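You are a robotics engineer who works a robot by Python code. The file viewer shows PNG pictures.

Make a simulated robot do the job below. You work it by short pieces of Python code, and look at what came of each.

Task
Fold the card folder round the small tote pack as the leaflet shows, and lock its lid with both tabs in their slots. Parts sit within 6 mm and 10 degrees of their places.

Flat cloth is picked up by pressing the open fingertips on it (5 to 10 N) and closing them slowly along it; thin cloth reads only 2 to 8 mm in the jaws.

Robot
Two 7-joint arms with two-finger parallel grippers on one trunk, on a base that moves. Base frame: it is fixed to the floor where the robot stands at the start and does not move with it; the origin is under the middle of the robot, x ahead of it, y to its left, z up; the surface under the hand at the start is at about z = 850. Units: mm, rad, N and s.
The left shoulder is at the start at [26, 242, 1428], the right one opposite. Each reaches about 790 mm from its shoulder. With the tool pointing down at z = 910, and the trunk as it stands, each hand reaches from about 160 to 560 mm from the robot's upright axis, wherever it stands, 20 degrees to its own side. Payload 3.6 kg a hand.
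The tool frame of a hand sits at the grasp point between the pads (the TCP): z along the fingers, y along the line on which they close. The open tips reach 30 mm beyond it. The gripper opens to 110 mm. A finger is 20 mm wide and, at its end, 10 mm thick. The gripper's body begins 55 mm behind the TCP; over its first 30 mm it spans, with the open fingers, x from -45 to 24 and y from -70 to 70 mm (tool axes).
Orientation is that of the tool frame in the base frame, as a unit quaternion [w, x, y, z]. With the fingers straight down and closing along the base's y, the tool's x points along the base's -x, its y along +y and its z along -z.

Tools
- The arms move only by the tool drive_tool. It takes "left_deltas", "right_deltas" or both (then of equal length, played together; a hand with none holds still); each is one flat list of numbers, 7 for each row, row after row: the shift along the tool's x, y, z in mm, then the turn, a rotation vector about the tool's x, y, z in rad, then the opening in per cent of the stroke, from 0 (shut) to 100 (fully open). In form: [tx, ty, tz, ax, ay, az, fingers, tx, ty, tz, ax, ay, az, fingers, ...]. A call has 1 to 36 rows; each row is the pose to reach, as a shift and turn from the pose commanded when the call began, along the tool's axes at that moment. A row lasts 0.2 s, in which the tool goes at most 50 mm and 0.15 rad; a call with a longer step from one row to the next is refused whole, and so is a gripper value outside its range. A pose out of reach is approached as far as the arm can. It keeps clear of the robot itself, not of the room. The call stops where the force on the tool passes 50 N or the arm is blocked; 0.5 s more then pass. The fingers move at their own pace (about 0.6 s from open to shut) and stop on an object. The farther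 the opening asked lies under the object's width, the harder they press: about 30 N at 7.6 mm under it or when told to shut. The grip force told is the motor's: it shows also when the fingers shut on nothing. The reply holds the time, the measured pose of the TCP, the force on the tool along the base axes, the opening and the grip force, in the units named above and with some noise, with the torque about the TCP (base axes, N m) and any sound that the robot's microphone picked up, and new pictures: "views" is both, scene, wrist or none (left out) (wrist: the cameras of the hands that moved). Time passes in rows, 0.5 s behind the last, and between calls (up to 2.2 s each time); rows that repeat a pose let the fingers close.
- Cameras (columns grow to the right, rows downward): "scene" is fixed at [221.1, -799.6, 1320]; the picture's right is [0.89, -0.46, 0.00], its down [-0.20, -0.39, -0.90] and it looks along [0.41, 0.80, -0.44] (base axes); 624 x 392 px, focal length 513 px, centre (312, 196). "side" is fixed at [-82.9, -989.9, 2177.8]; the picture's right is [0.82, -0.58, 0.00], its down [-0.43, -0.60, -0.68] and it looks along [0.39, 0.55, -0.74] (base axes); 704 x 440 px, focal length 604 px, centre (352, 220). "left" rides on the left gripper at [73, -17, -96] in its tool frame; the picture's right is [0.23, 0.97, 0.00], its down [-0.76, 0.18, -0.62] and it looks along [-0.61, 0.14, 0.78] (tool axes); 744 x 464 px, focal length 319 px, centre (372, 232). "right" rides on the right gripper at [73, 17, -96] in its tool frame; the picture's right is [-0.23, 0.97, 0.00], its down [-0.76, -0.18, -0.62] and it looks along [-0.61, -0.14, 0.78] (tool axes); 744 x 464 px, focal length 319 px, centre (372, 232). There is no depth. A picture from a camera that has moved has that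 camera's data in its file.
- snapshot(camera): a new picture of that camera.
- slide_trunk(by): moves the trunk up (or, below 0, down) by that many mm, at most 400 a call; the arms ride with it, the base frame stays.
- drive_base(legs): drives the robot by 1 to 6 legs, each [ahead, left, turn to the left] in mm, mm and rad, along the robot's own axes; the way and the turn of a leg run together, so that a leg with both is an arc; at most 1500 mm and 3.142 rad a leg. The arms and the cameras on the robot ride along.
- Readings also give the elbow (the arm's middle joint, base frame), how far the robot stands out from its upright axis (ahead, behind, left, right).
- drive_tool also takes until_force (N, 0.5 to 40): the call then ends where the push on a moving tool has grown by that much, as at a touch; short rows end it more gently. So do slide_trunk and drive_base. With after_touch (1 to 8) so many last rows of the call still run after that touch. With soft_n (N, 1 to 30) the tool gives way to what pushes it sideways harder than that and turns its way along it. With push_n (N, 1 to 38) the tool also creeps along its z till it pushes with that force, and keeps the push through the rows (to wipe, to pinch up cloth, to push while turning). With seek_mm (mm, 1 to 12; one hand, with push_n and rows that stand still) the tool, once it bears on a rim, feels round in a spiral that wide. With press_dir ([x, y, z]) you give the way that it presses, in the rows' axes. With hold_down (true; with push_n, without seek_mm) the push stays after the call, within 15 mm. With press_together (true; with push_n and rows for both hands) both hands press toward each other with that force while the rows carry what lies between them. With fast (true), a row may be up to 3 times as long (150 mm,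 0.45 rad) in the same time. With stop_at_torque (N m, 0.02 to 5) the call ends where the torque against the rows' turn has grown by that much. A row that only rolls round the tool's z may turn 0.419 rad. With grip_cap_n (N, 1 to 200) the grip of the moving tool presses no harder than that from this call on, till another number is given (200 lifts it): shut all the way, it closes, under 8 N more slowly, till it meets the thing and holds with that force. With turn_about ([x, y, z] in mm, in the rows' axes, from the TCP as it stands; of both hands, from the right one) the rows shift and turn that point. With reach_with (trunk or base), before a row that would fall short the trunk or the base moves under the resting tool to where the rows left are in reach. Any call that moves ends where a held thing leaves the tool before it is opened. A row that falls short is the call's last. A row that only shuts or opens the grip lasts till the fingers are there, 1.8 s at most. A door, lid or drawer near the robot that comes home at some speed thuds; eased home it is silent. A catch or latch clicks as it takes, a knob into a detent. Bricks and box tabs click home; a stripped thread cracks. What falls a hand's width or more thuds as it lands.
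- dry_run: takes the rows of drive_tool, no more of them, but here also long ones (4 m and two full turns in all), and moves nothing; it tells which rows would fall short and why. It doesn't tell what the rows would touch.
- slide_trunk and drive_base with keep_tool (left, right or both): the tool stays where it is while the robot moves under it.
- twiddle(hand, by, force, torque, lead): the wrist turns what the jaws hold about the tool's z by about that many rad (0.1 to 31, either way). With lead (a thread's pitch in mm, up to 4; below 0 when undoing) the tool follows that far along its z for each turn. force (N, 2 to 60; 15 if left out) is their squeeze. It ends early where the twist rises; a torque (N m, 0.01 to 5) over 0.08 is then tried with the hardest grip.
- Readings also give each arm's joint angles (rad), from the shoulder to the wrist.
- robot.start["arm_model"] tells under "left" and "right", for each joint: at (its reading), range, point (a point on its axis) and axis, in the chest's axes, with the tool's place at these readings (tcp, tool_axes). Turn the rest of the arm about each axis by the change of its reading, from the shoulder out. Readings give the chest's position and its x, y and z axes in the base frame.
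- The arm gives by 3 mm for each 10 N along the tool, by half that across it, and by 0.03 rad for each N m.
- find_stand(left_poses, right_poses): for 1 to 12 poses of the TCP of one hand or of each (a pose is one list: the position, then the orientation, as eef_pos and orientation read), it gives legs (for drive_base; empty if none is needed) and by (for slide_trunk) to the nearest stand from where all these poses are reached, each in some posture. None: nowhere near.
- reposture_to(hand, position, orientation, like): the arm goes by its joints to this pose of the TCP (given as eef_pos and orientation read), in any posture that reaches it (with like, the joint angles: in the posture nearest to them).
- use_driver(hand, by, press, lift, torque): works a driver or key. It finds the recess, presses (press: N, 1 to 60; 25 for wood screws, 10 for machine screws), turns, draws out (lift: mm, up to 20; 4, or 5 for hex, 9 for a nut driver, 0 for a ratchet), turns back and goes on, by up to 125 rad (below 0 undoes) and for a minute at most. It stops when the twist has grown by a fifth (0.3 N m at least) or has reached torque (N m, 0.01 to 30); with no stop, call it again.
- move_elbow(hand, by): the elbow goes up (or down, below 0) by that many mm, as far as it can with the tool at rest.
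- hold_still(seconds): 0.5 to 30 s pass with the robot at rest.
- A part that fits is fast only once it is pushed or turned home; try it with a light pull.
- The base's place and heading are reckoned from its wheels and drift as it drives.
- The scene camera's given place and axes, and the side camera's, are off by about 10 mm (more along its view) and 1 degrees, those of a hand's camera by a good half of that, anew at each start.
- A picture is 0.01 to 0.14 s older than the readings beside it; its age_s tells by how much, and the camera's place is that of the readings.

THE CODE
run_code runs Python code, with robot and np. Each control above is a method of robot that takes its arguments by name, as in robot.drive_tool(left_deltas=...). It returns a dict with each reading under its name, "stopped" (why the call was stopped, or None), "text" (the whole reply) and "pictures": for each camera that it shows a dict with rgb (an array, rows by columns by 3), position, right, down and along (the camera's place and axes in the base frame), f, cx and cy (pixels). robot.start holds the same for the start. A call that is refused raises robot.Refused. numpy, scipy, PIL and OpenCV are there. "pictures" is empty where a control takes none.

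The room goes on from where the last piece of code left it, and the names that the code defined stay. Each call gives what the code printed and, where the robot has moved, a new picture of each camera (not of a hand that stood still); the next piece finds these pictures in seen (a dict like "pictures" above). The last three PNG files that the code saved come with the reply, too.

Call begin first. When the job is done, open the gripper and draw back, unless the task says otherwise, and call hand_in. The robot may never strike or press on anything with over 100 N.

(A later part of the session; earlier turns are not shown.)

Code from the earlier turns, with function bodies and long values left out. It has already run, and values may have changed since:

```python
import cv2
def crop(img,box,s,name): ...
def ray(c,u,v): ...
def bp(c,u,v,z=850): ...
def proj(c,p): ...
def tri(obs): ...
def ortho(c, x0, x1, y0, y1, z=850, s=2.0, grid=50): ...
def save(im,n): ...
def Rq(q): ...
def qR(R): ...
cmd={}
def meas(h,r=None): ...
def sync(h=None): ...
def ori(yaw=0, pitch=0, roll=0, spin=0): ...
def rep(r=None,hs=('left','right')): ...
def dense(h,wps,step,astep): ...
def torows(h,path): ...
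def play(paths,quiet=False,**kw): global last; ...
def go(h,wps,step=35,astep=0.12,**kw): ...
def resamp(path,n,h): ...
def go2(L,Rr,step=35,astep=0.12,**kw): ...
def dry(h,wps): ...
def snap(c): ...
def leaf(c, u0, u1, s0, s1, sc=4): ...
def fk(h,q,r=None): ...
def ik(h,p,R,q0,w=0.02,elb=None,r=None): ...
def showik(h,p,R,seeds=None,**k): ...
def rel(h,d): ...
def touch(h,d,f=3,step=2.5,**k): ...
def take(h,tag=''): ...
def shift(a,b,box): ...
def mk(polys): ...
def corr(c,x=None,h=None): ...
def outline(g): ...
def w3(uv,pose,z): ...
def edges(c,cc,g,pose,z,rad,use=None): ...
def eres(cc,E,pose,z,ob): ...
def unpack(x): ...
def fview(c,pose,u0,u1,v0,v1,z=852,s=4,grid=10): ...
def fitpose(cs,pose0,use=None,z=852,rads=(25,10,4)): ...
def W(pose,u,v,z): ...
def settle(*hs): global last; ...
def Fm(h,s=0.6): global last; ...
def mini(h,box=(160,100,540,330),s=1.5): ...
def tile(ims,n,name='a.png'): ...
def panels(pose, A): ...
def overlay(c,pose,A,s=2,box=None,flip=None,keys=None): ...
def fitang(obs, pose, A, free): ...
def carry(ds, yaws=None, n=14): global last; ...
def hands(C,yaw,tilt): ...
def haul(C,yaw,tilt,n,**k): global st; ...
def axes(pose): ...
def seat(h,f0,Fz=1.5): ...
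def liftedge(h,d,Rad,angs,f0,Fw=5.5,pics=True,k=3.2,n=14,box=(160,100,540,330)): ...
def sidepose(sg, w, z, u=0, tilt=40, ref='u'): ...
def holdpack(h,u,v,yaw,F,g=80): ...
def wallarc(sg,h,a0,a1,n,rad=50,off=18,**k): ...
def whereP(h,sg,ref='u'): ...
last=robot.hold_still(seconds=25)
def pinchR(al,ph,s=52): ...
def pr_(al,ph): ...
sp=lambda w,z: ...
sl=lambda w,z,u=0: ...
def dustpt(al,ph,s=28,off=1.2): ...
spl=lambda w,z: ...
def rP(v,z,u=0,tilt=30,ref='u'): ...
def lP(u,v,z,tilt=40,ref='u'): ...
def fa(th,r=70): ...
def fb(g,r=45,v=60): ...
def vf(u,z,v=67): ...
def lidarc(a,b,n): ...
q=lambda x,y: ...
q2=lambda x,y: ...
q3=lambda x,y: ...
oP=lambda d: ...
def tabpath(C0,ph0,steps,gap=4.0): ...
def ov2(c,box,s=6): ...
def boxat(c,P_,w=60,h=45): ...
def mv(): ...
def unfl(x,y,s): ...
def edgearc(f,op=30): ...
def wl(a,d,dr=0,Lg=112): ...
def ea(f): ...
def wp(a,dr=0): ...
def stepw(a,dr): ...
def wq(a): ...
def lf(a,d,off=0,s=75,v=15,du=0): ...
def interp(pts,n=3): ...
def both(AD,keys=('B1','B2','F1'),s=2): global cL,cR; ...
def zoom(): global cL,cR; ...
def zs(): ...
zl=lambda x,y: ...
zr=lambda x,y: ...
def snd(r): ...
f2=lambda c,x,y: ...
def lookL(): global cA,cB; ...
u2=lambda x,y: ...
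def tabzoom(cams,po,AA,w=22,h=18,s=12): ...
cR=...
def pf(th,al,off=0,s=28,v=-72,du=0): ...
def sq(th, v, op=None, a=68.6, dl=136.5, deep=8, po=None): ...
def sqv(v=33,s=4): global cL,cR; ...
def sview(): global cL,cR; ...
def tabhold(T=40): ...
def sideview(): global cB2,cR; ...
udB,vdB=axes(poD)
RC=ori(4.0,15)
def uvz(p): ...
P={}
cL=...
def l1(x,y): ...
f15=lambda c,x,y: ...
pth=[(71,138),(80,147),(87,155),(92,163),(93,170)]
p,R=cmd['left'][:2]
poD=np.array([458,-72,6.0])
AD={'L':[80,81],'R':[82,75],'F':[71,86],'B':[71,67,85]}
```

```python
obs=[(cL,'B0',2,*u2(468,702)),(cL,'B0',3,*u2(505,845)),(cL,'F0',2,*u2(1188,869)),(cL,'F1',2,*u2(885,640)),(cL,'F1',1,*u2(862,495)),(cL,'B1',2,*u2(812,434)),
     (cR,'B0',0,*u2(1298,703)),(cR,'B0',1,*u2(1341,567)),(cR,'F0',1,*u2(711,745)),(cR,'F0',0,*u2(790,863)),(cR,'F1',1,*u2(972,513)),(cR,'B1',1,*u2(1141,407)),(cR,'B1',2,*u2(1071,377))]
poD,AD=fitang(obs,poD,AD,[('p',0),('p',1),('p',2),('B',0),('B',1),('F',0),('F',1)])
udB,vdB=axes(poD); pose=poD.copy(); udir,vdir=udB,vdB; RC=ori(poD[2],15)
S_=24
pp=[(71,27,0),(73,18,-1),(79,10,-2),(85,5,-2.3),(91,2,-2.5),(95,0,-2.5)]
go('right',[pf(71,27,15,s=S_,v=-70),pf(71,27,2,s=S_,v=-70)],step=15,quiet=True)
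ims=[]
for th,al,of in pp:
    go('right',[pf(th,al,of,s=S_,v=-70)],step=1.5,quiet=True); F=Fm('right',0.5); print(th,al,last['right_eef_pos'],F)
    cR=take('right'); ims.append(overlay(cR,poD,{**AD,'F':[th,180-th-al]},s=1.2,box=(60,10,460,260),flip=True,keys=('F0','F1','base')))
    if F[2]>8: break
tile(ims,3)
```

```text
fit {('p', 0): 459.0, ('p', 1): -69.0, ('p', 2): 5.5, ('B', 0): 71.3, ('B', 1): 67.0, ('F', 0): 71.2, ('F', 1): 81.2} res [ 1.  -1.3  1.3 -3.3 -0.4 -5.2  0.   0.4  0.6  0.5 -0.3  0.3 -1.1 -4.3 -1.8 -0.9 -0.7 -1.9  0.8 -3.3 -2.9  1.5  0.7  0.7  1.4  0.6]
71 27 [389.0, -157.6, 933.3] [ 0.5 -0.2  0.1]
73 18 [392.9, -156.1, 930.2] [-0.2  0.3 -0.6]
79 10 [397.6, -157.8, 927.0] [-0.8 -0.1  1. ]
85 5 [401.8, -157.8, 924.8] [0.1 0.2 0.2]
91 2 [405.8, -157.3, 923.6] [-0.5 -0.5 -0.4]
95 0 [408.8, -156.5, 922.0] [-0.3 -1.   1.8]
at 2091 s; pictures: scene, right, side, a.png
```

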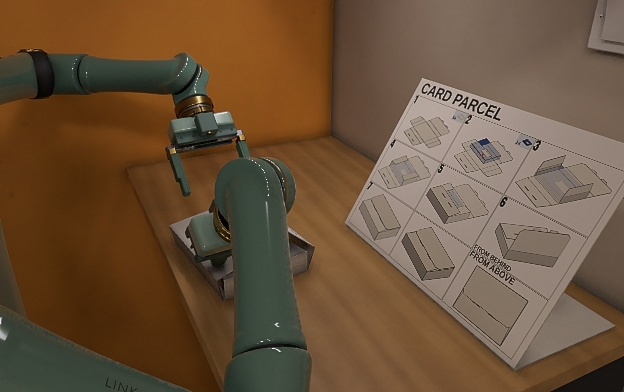

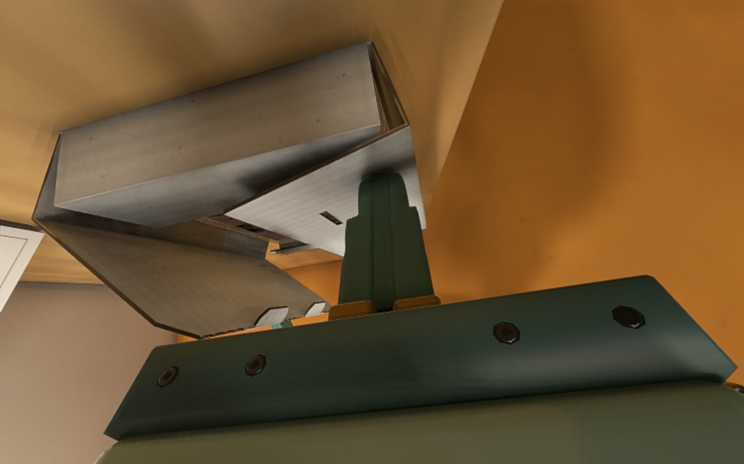

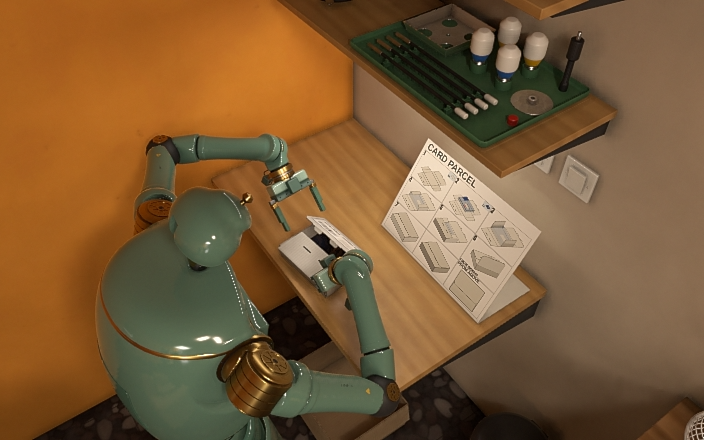

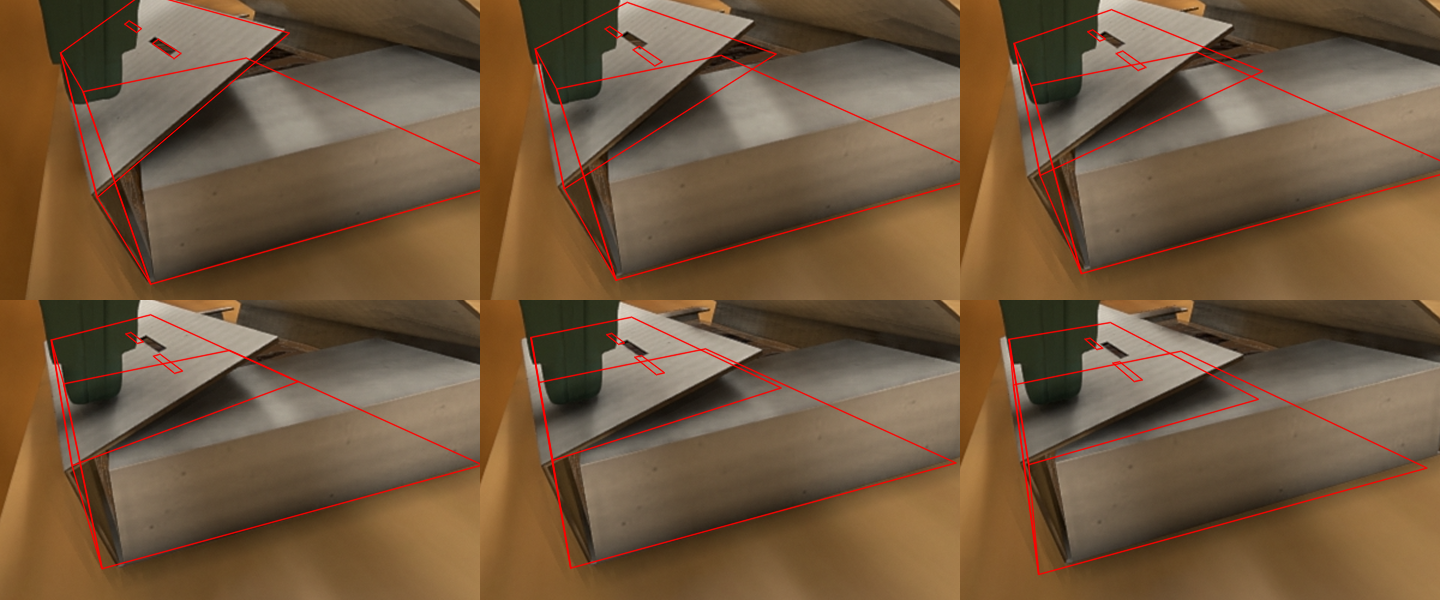

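```python
oV=ori(poD[2],0)
def vs(u,z=18,v=-25): return (W(poD,u+10,v,851+z+30),oV,0)
go('left',[(W(poD,60,100,1020),ori(4-70,15),0),(W(poD,120,20,1010),oV,0),vs(125,70),vs(115)],quiet=True)
go('right',[(rel('right',[0,0,-1.5]),)],step=1,quiet=True)
ims=[]
for u in (98,90,85,81,78,75):
    go('left',[vs(u)],step=2,quiet=True); F=Fm('left',0.5); print(u,F,last['right_wrist_force'])
    cR=take('right'); im=overlay(cR,poD,{**AD,'F':[90,90],'B':[90,67,85]},s=1.0,box=(0,10,480,300),flip=True,keys=('F0','F1','B0','base')); cv2.putText(im,str(u),(5,280),0,0.6,(255,255,0),1); ims.append(im)
    if F@udB>4: break
tile(ims,3)
```

```text
98 [-0.4  0.6 -0.6] [-0.4, 0.5, 1.2]
90 [ 0.5 -0.8 -0.9] [0.0, -0.7, 2.6]
85 [ 1.6  0.8 -0.2] [-1.2, -0.6, 2.7]
81 [1.1 0.6 2.4] [0.0, -0.1, 0.7]
78 [ 3.3 -0.4  0.7] [-0.5, -0.8, 1.3]
75 [ 1.9 -1.   0.6] [-0.1, 0.2, 1.2]
at 2106 s; pictures: scene, left, side, a.png
```

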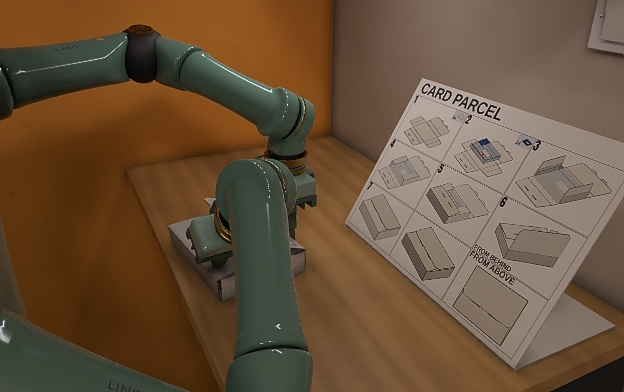

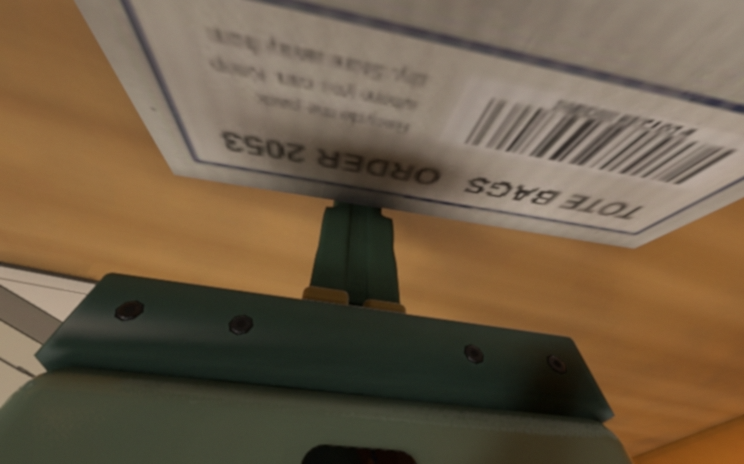

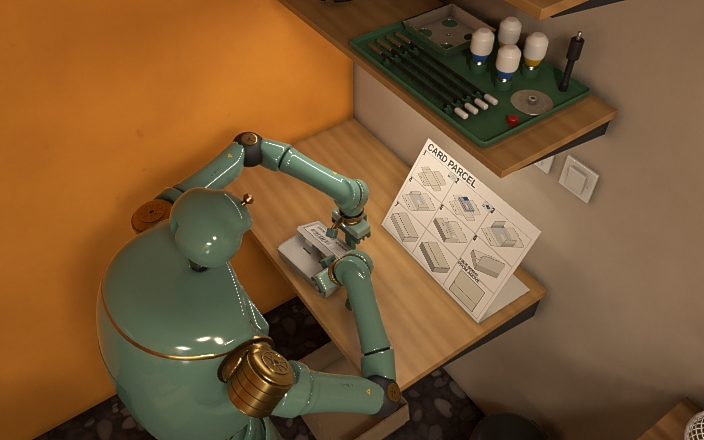

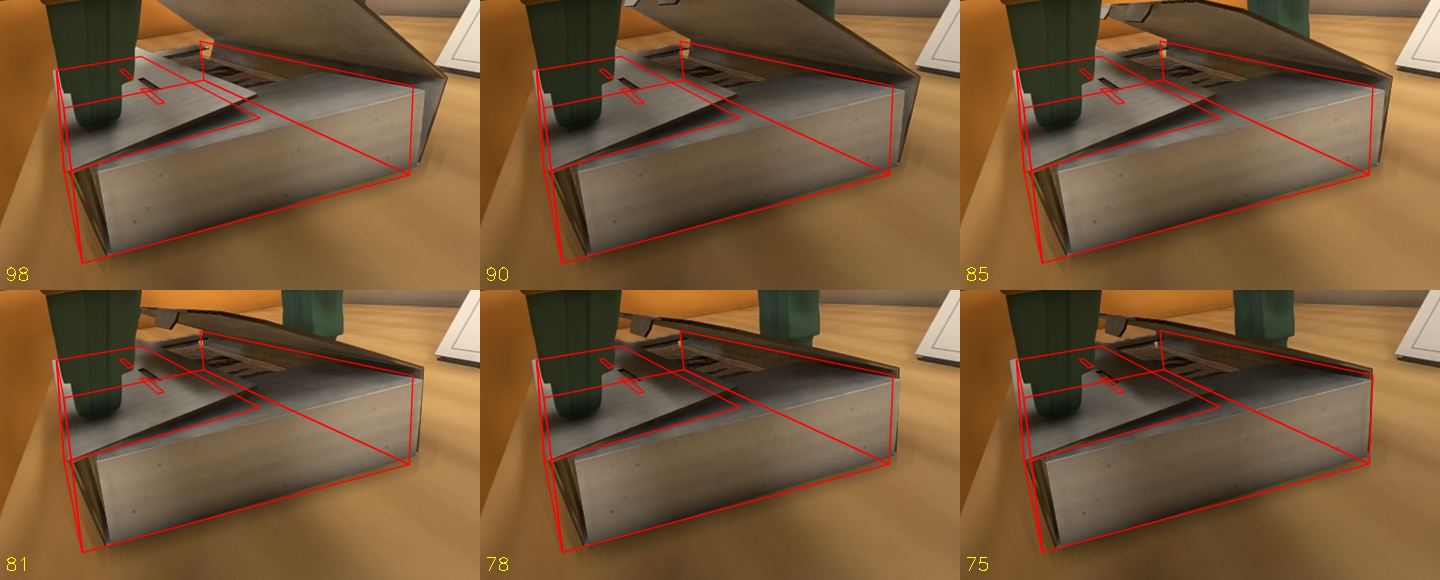

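```python
ims=[]
for du_,dz in ((1.5,-1.5),(1.5,-1.5),(1.5,-1.2),(1.0,-1.0)):
    go('right',[(rel('right',du_*udB+[0,0,dz]),)],step=1,quiet=True); F=Fm('right',0.5); print(last['right_eef_pos'],F,last['left_wrist_force'])
    cR=take('right'); ims.append(overlay(cR,poD,{**AD,'F':[90,90],'B':[90,67,85]},s=1.5,box=(0,10,480,300),flip=True,keys=('F0','F1','B0','base')))
    if F[2]>9: break
tile(ims,2)
```

```text
[411.2, -154.9, 919.9] [-1.4  1.3  1.6] [1.8, -0.5, 0.0]
[410.9, -155.9, 919.3] [-2.1 -2.2  4.3] [1.2, 1.0, -0.2]
[413.9, -155.4, 918.8] [-1.  -0.3  7. ] [1.6, -0.7, 0.5]
[413.4, -155.6, 920.3] [-1.9  0.6  8.6] [2.1, 1.3, -1.1]
at 2111 s; pictures: scene, right, side, a.png
```

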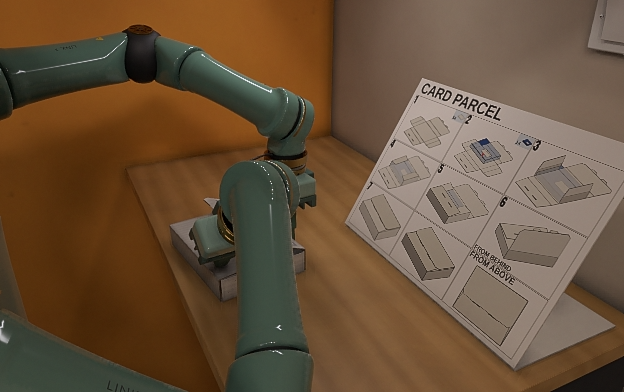

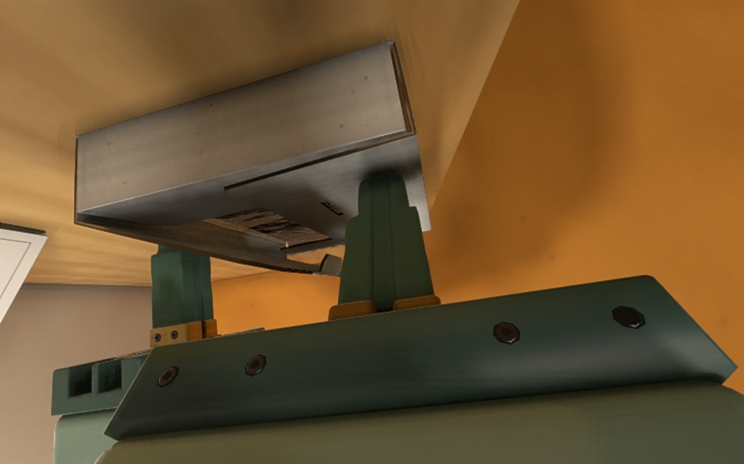

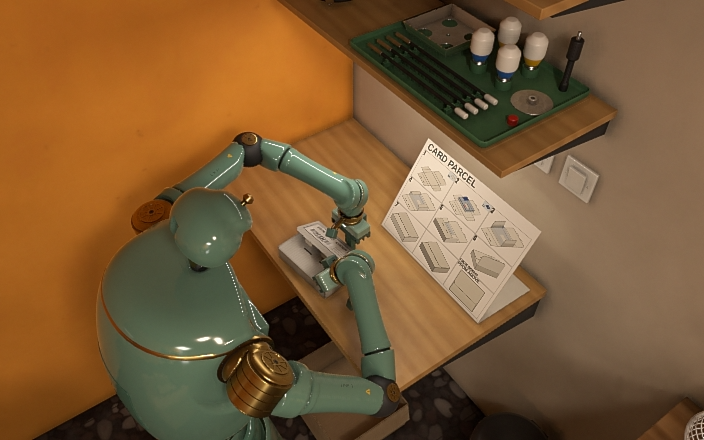

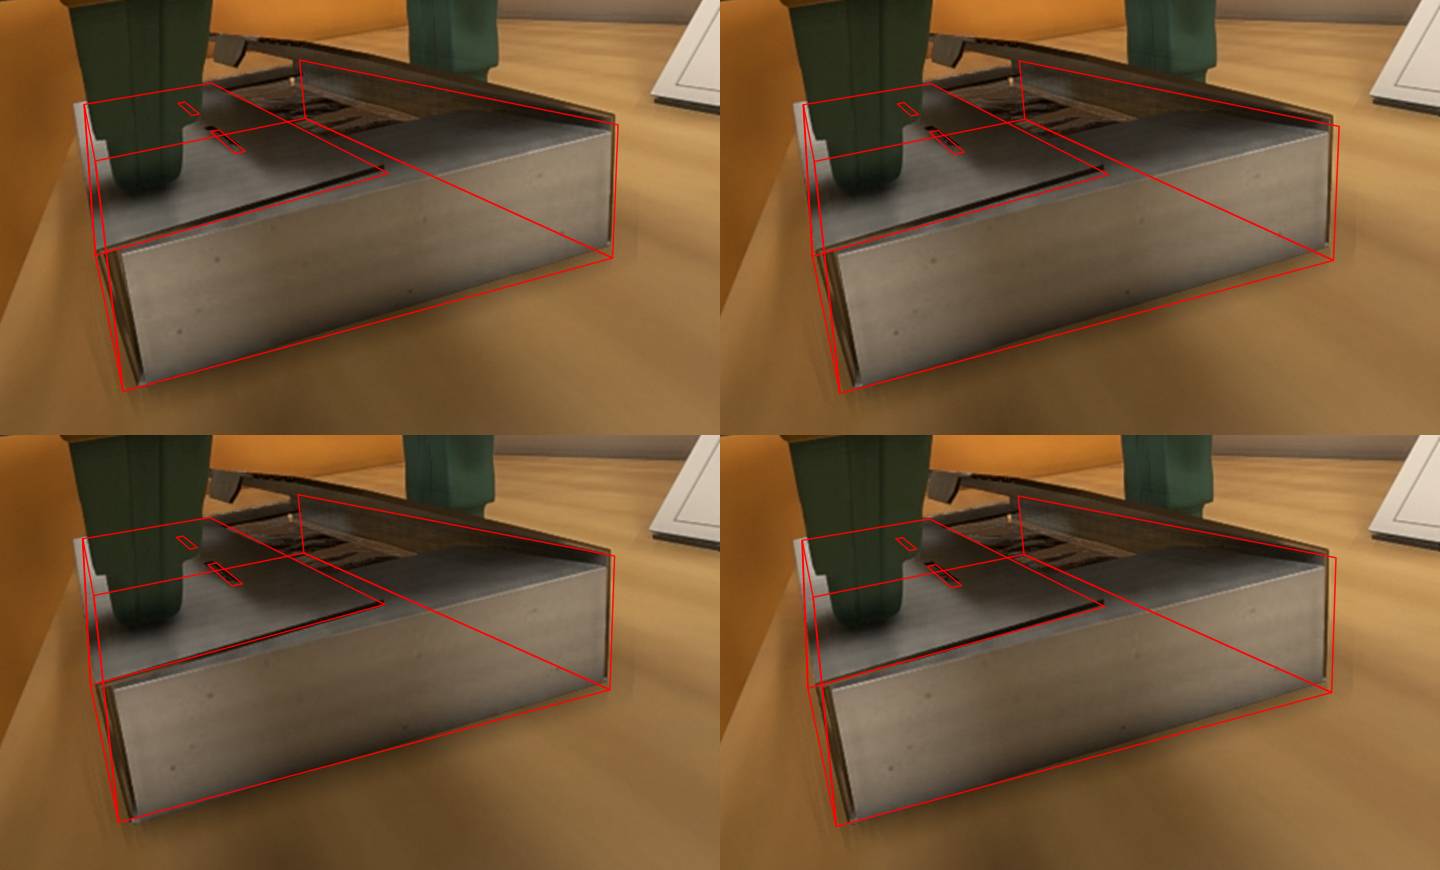

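```python
go('left',[vs(90),vs(108),vs(112,80),(W(poD,80,15,1020),RC,0),(W(poD,45,15,1005),RC,0)],step=8,quiet=True)
robot.hold_still(seconds=1)
poD=np.array([458.5,-67.5,7.5]); AD['F']=[89,91]; AD['B']=[71,67,85]
both(AD,keys=('B','F','base'))
```

```text
at 2119 s; pictures: scene, left, side, a.png, b.png
```

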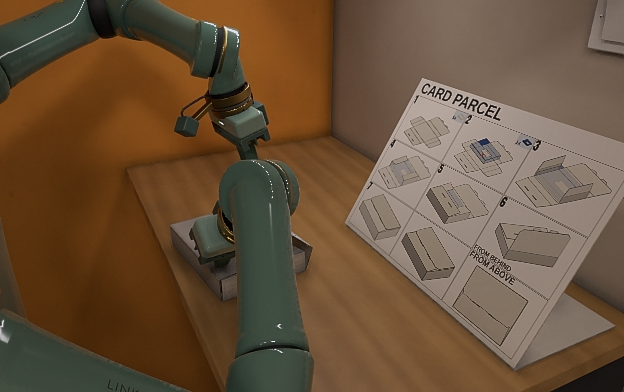

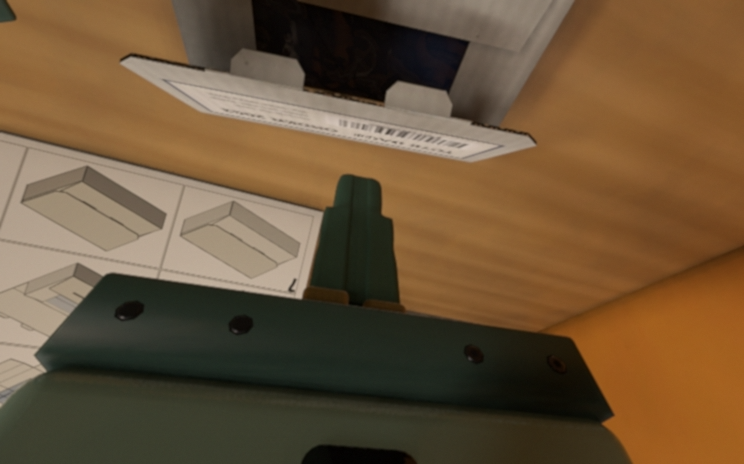

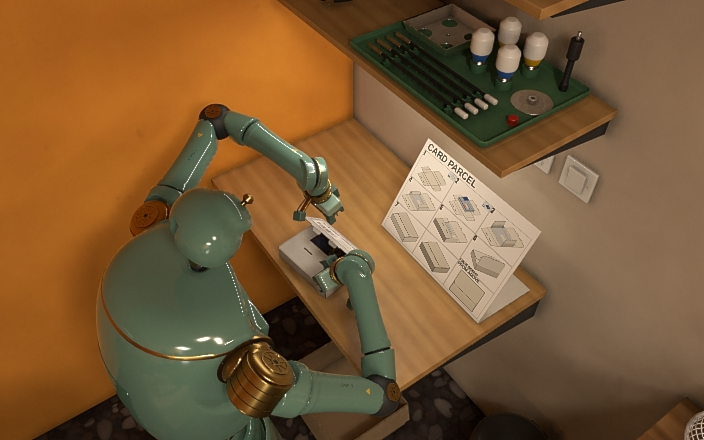

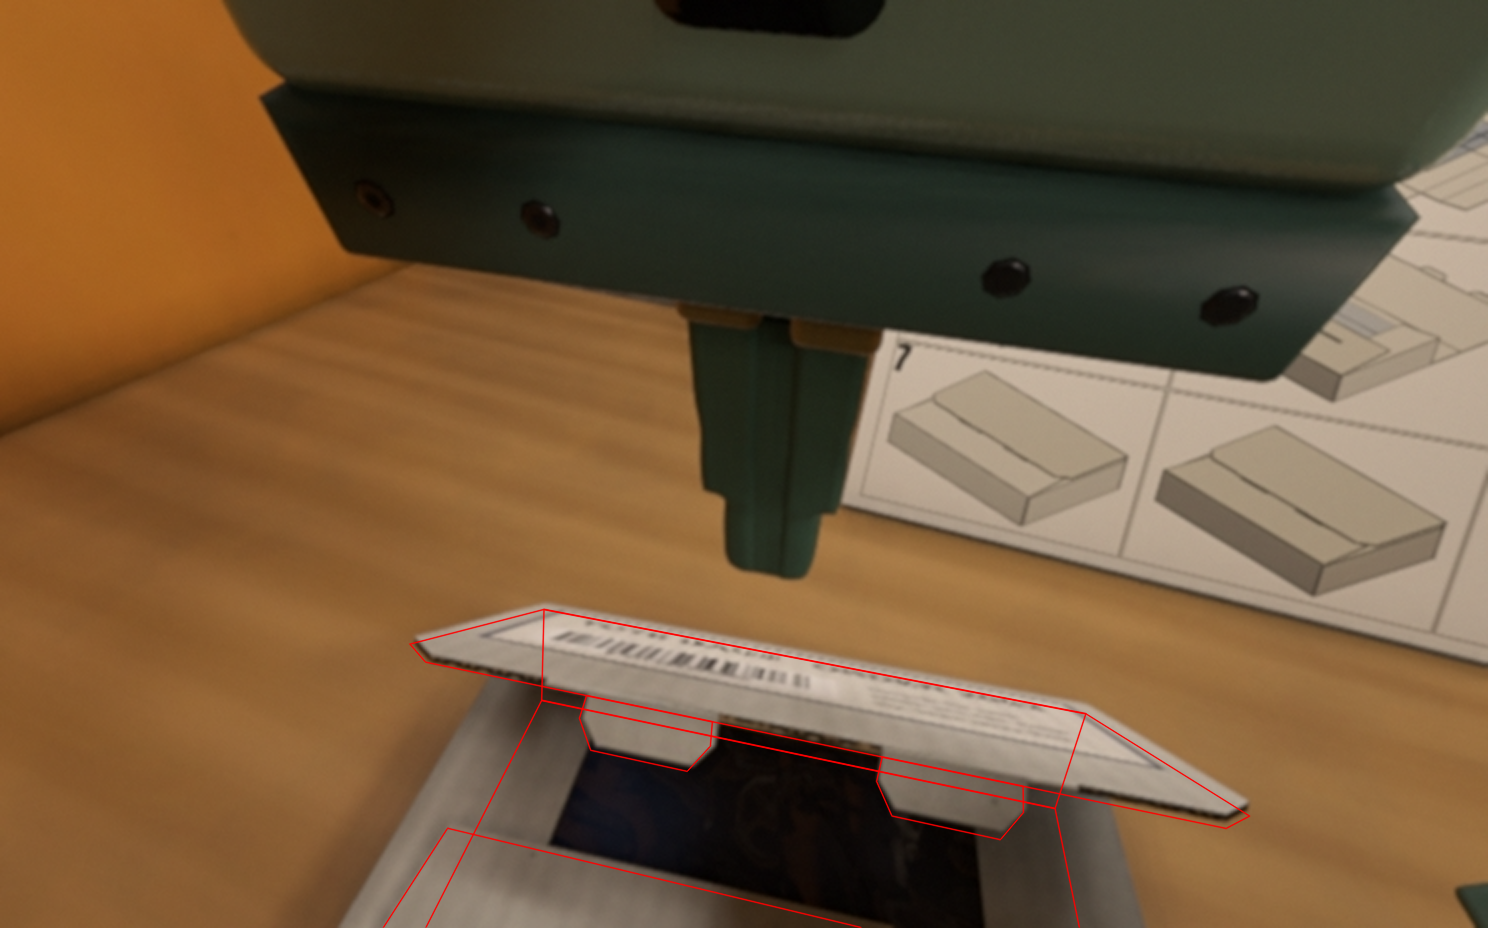

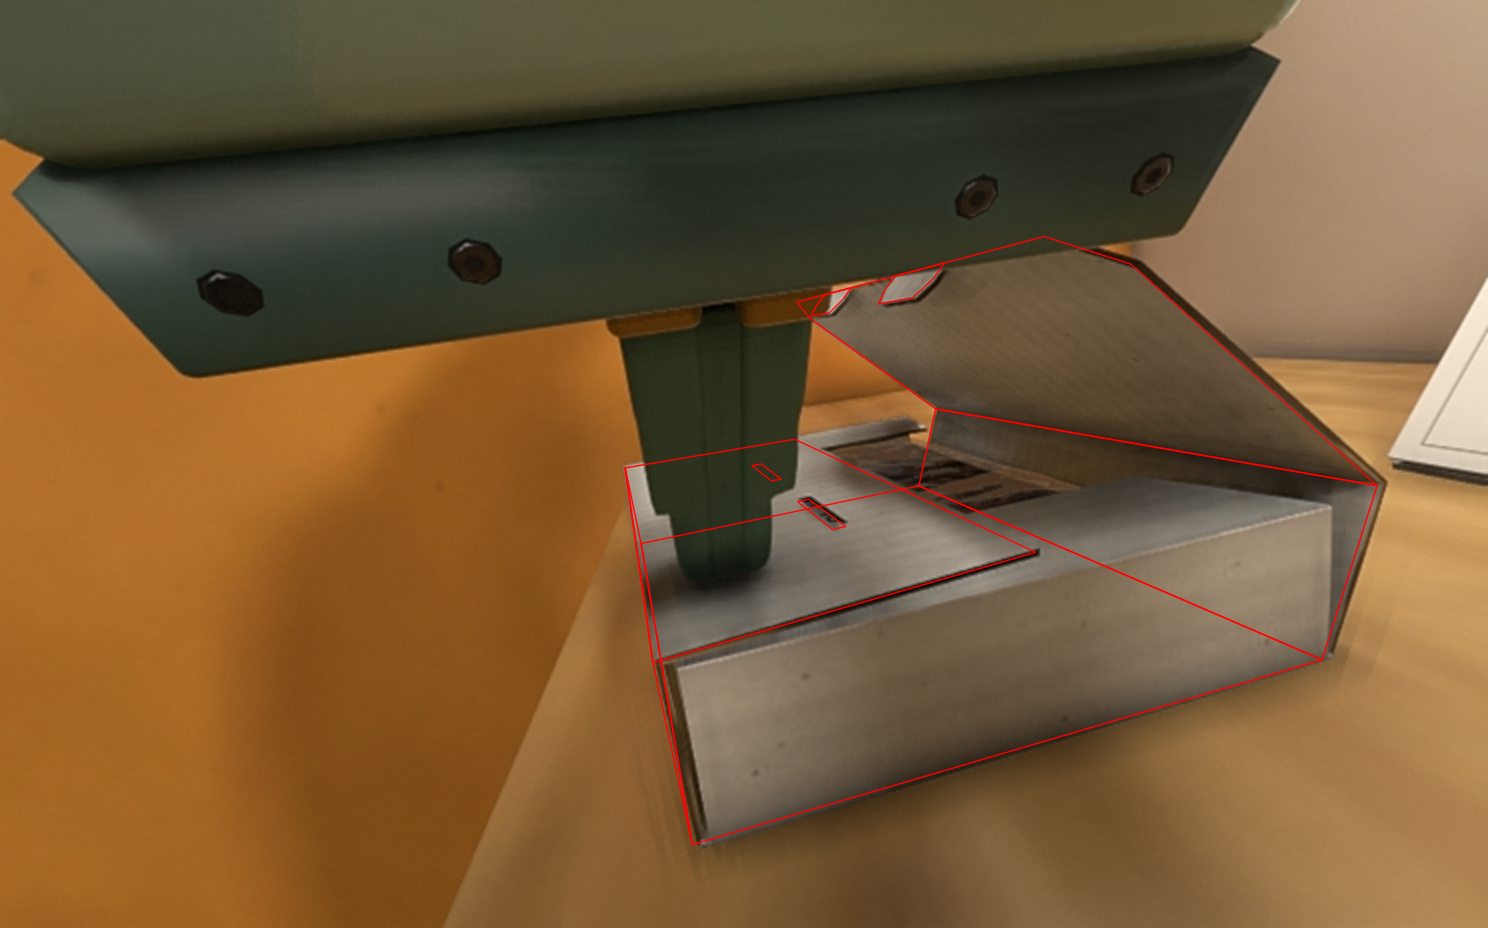

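```python
poD=np.array([459.3,-67.5,7.6]); udB,vdB=axes(poD); pose=poD.copy(); udir,vdir=udB,vdB; RC=ori(poD[2],15)
pth=[(71,138),(80,147),(87,155),(92,163),(94,171.5)]
go('left',[lf(71,138,15),lf(71,138,5),lf(71,138)]+[lf(a,d) for a,d in interp(pth)],step=5,until_force=6)
print(Fm('left'),last['right_wrist_force'])
zs()
```

```text
t 2123.7 stopped: None stands [486.0, 272.0, 485.0, 384.0]
  left p [455.8 -53.8 935.1] F [0.1 0.3 0.6] T [-0.01, -0.03, -0.01] w 0.2 22.5 elb [ 340.3  211.  1198.8] j [2.02, 0.67, -1.94, 2.16, 1.8, -1.55, 2.11]
[0.4 0.  0.9] [0.4, 1.4, 8.1]
at 2124 s; pictures: scene, left, side, a.png
```

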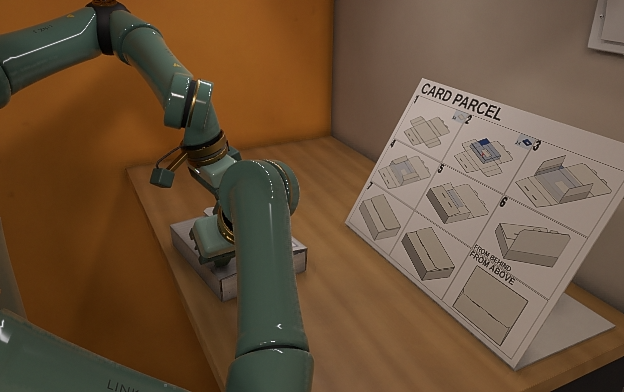

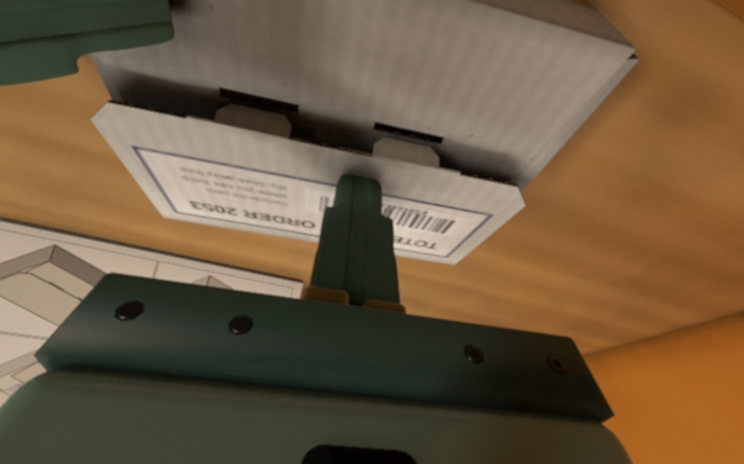

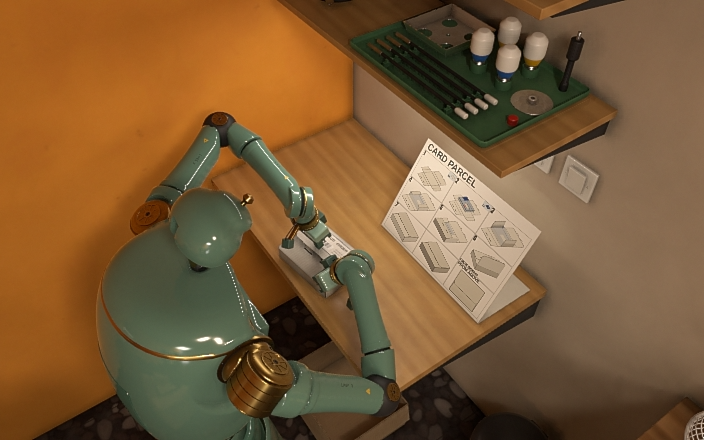

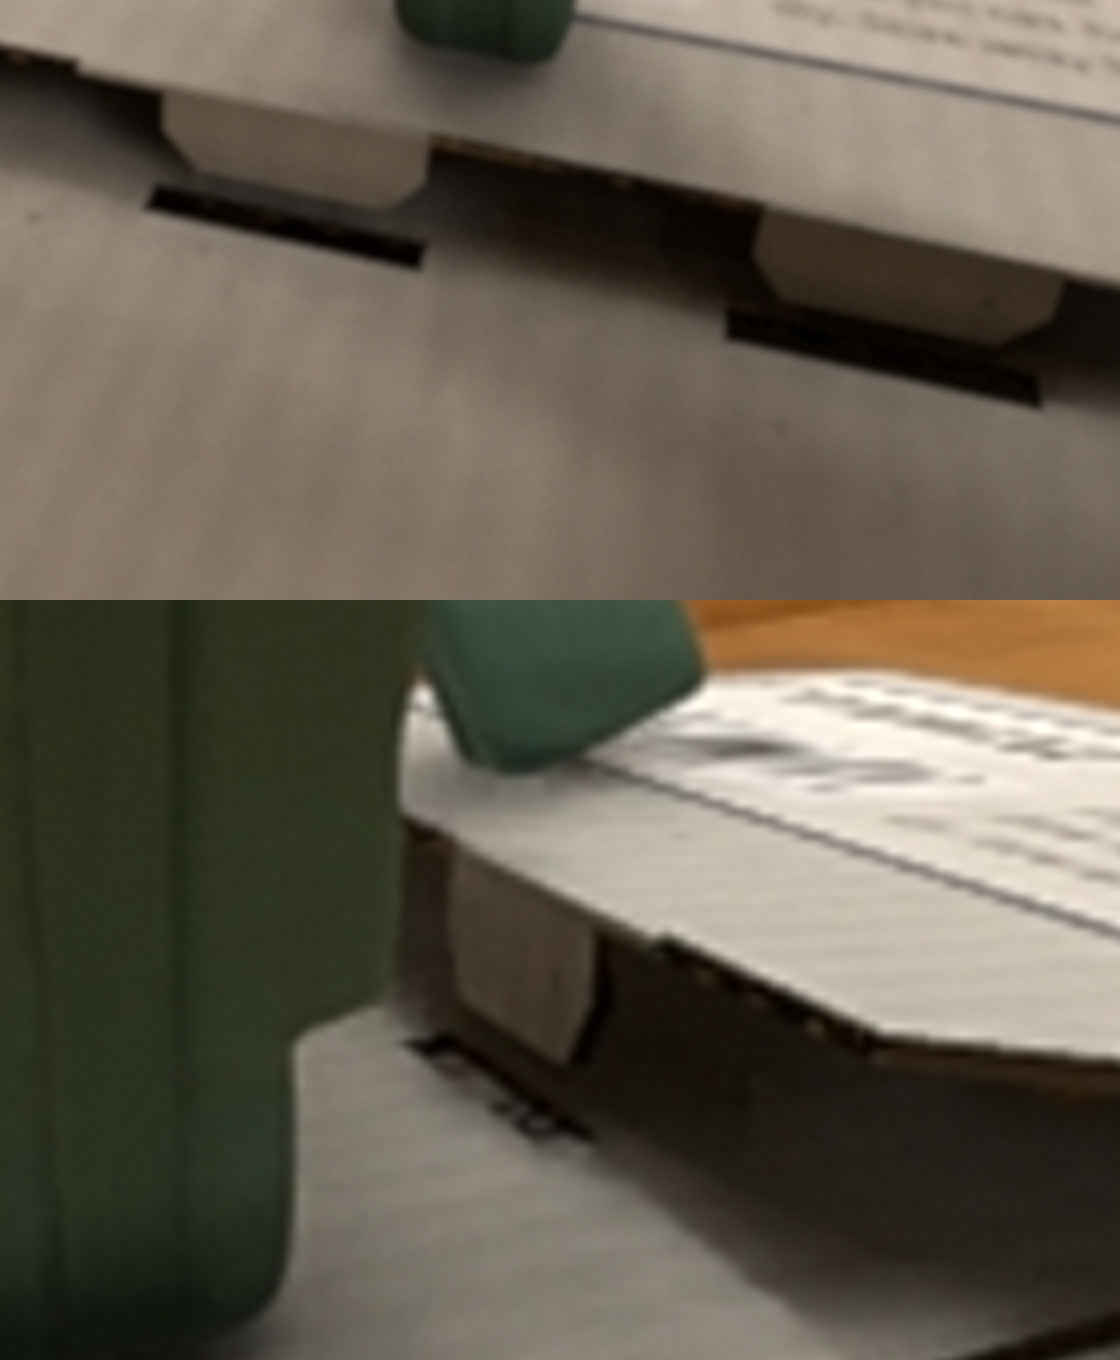

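```python
for n,a,b in [('tip far',(781,300),(462,995)),('tip near',(998,347),(566,1063)),('slot far front',(725,338),(402,1046)),('slot far back',(728,308),(448,1033)),('slot near back',(1037,376),(597,1138))]:
    P[n],e=tri([zl(*a),zr(*b)]); print(n,uvz(P[n]),e)
off=(P['tip far']+P['tip near'])@udB/2+0.75-(P['slot far front']+P['slot far back'])@udB/2; print('tab centre - slot centre',off)
go('right',[(rel('right',1.3*udB),)],step=1,quiet=True)
du=-np.clip(off-1.0,0,2.5)
go('left',[lf(94,172.5,du=du),lf(94,174,du=du)],step=1,quiet=True); print(Fm('left'),last['right_wrist_force'])
zs()
```

```text
tip far [-18.8 -21.5  43.5] [array([ 0.1, -0.7]), array([-0.3,  0.3])]
tip near [-18.6 -43.9  43.4] [array([ 0.1, -0.8]), array([-0.4,  0.4])]
slot far front [-22.4 -16.4  39.2] [array([ 0.3, -1.6]), array([-0.8,  0.7])]
slot far back [-18.6 -16.5  39.5] [array([ 0.3, -1.3]), array([-0.6,  0.6])]
slot near back [-18.6 -49.   39.5] [array([ 0.2, -1.5]), array([-0.8,  0.8])]
tab centre - slot centre 2.5689525692670827
[ 0.3 -0.3  0.9] [-2.1, 1.7, 8.7]
at 2127 s; pictures: scene, left, side, a.png
```

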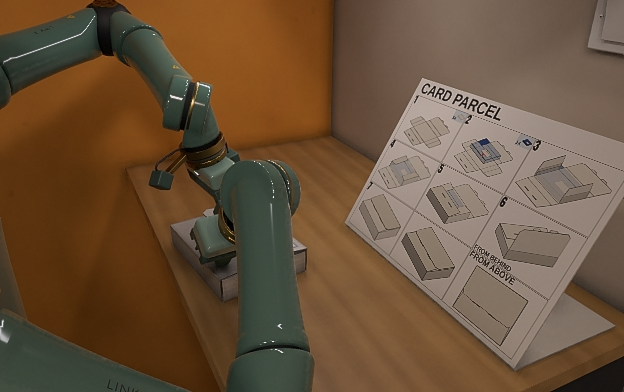

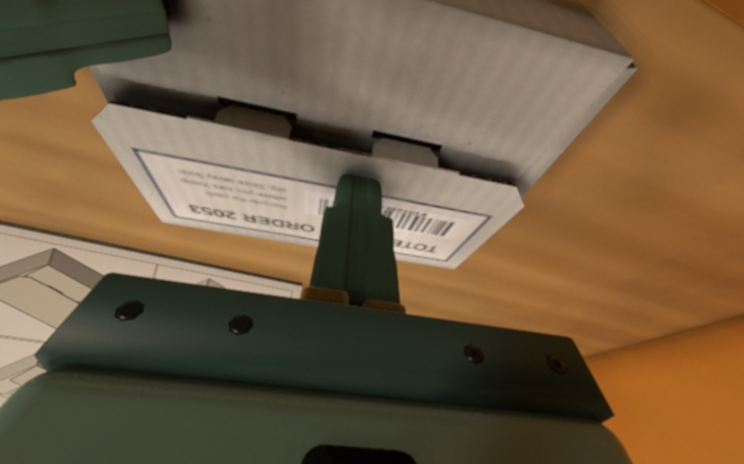

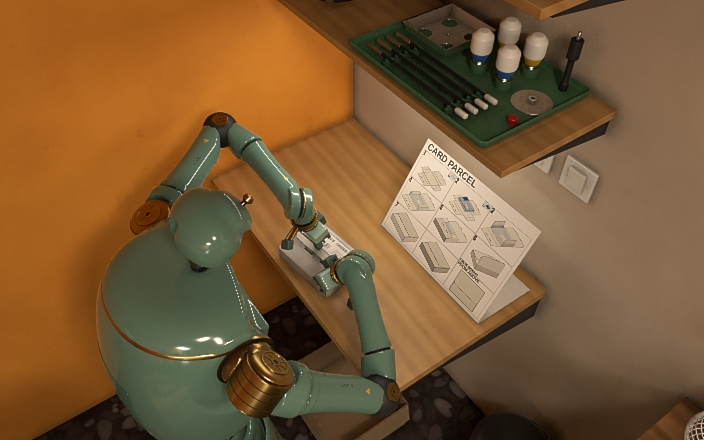

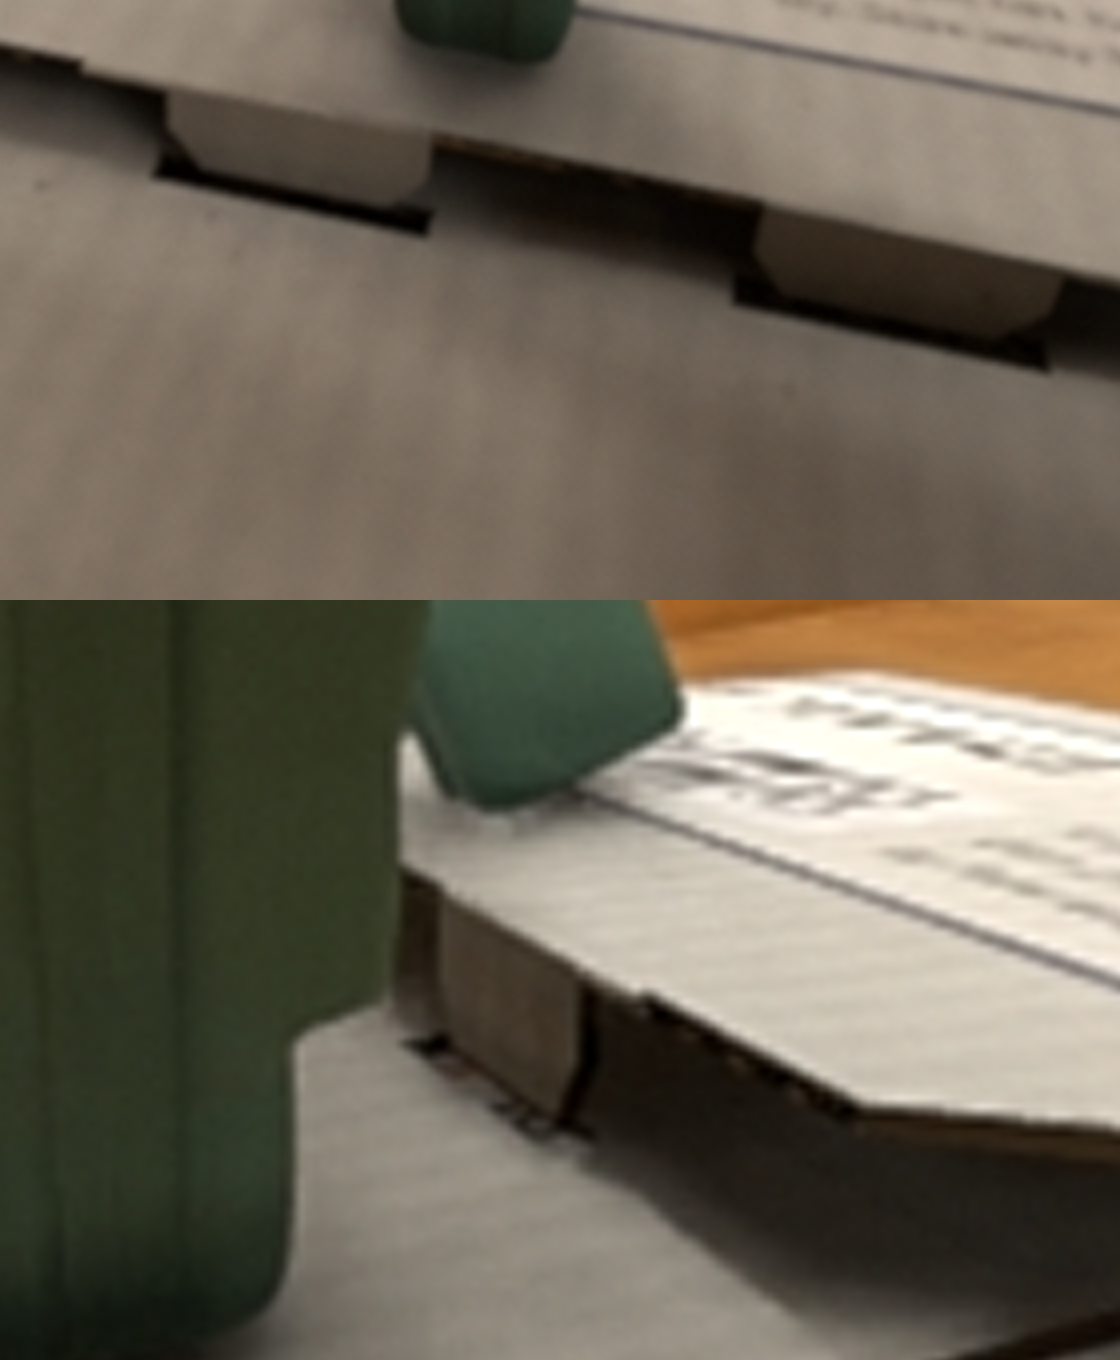

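```python
a,b=zoom(); save(np.vstack([a,b]),'a.png')
save(overlay(cL,poD,None,s=2,flip=True),'b.png'); save(overlay(cR,poD,None,s=2,flip=True),'c.png')
```

```text
at 2127 s; pictures: a.png, b.png, c.png
```

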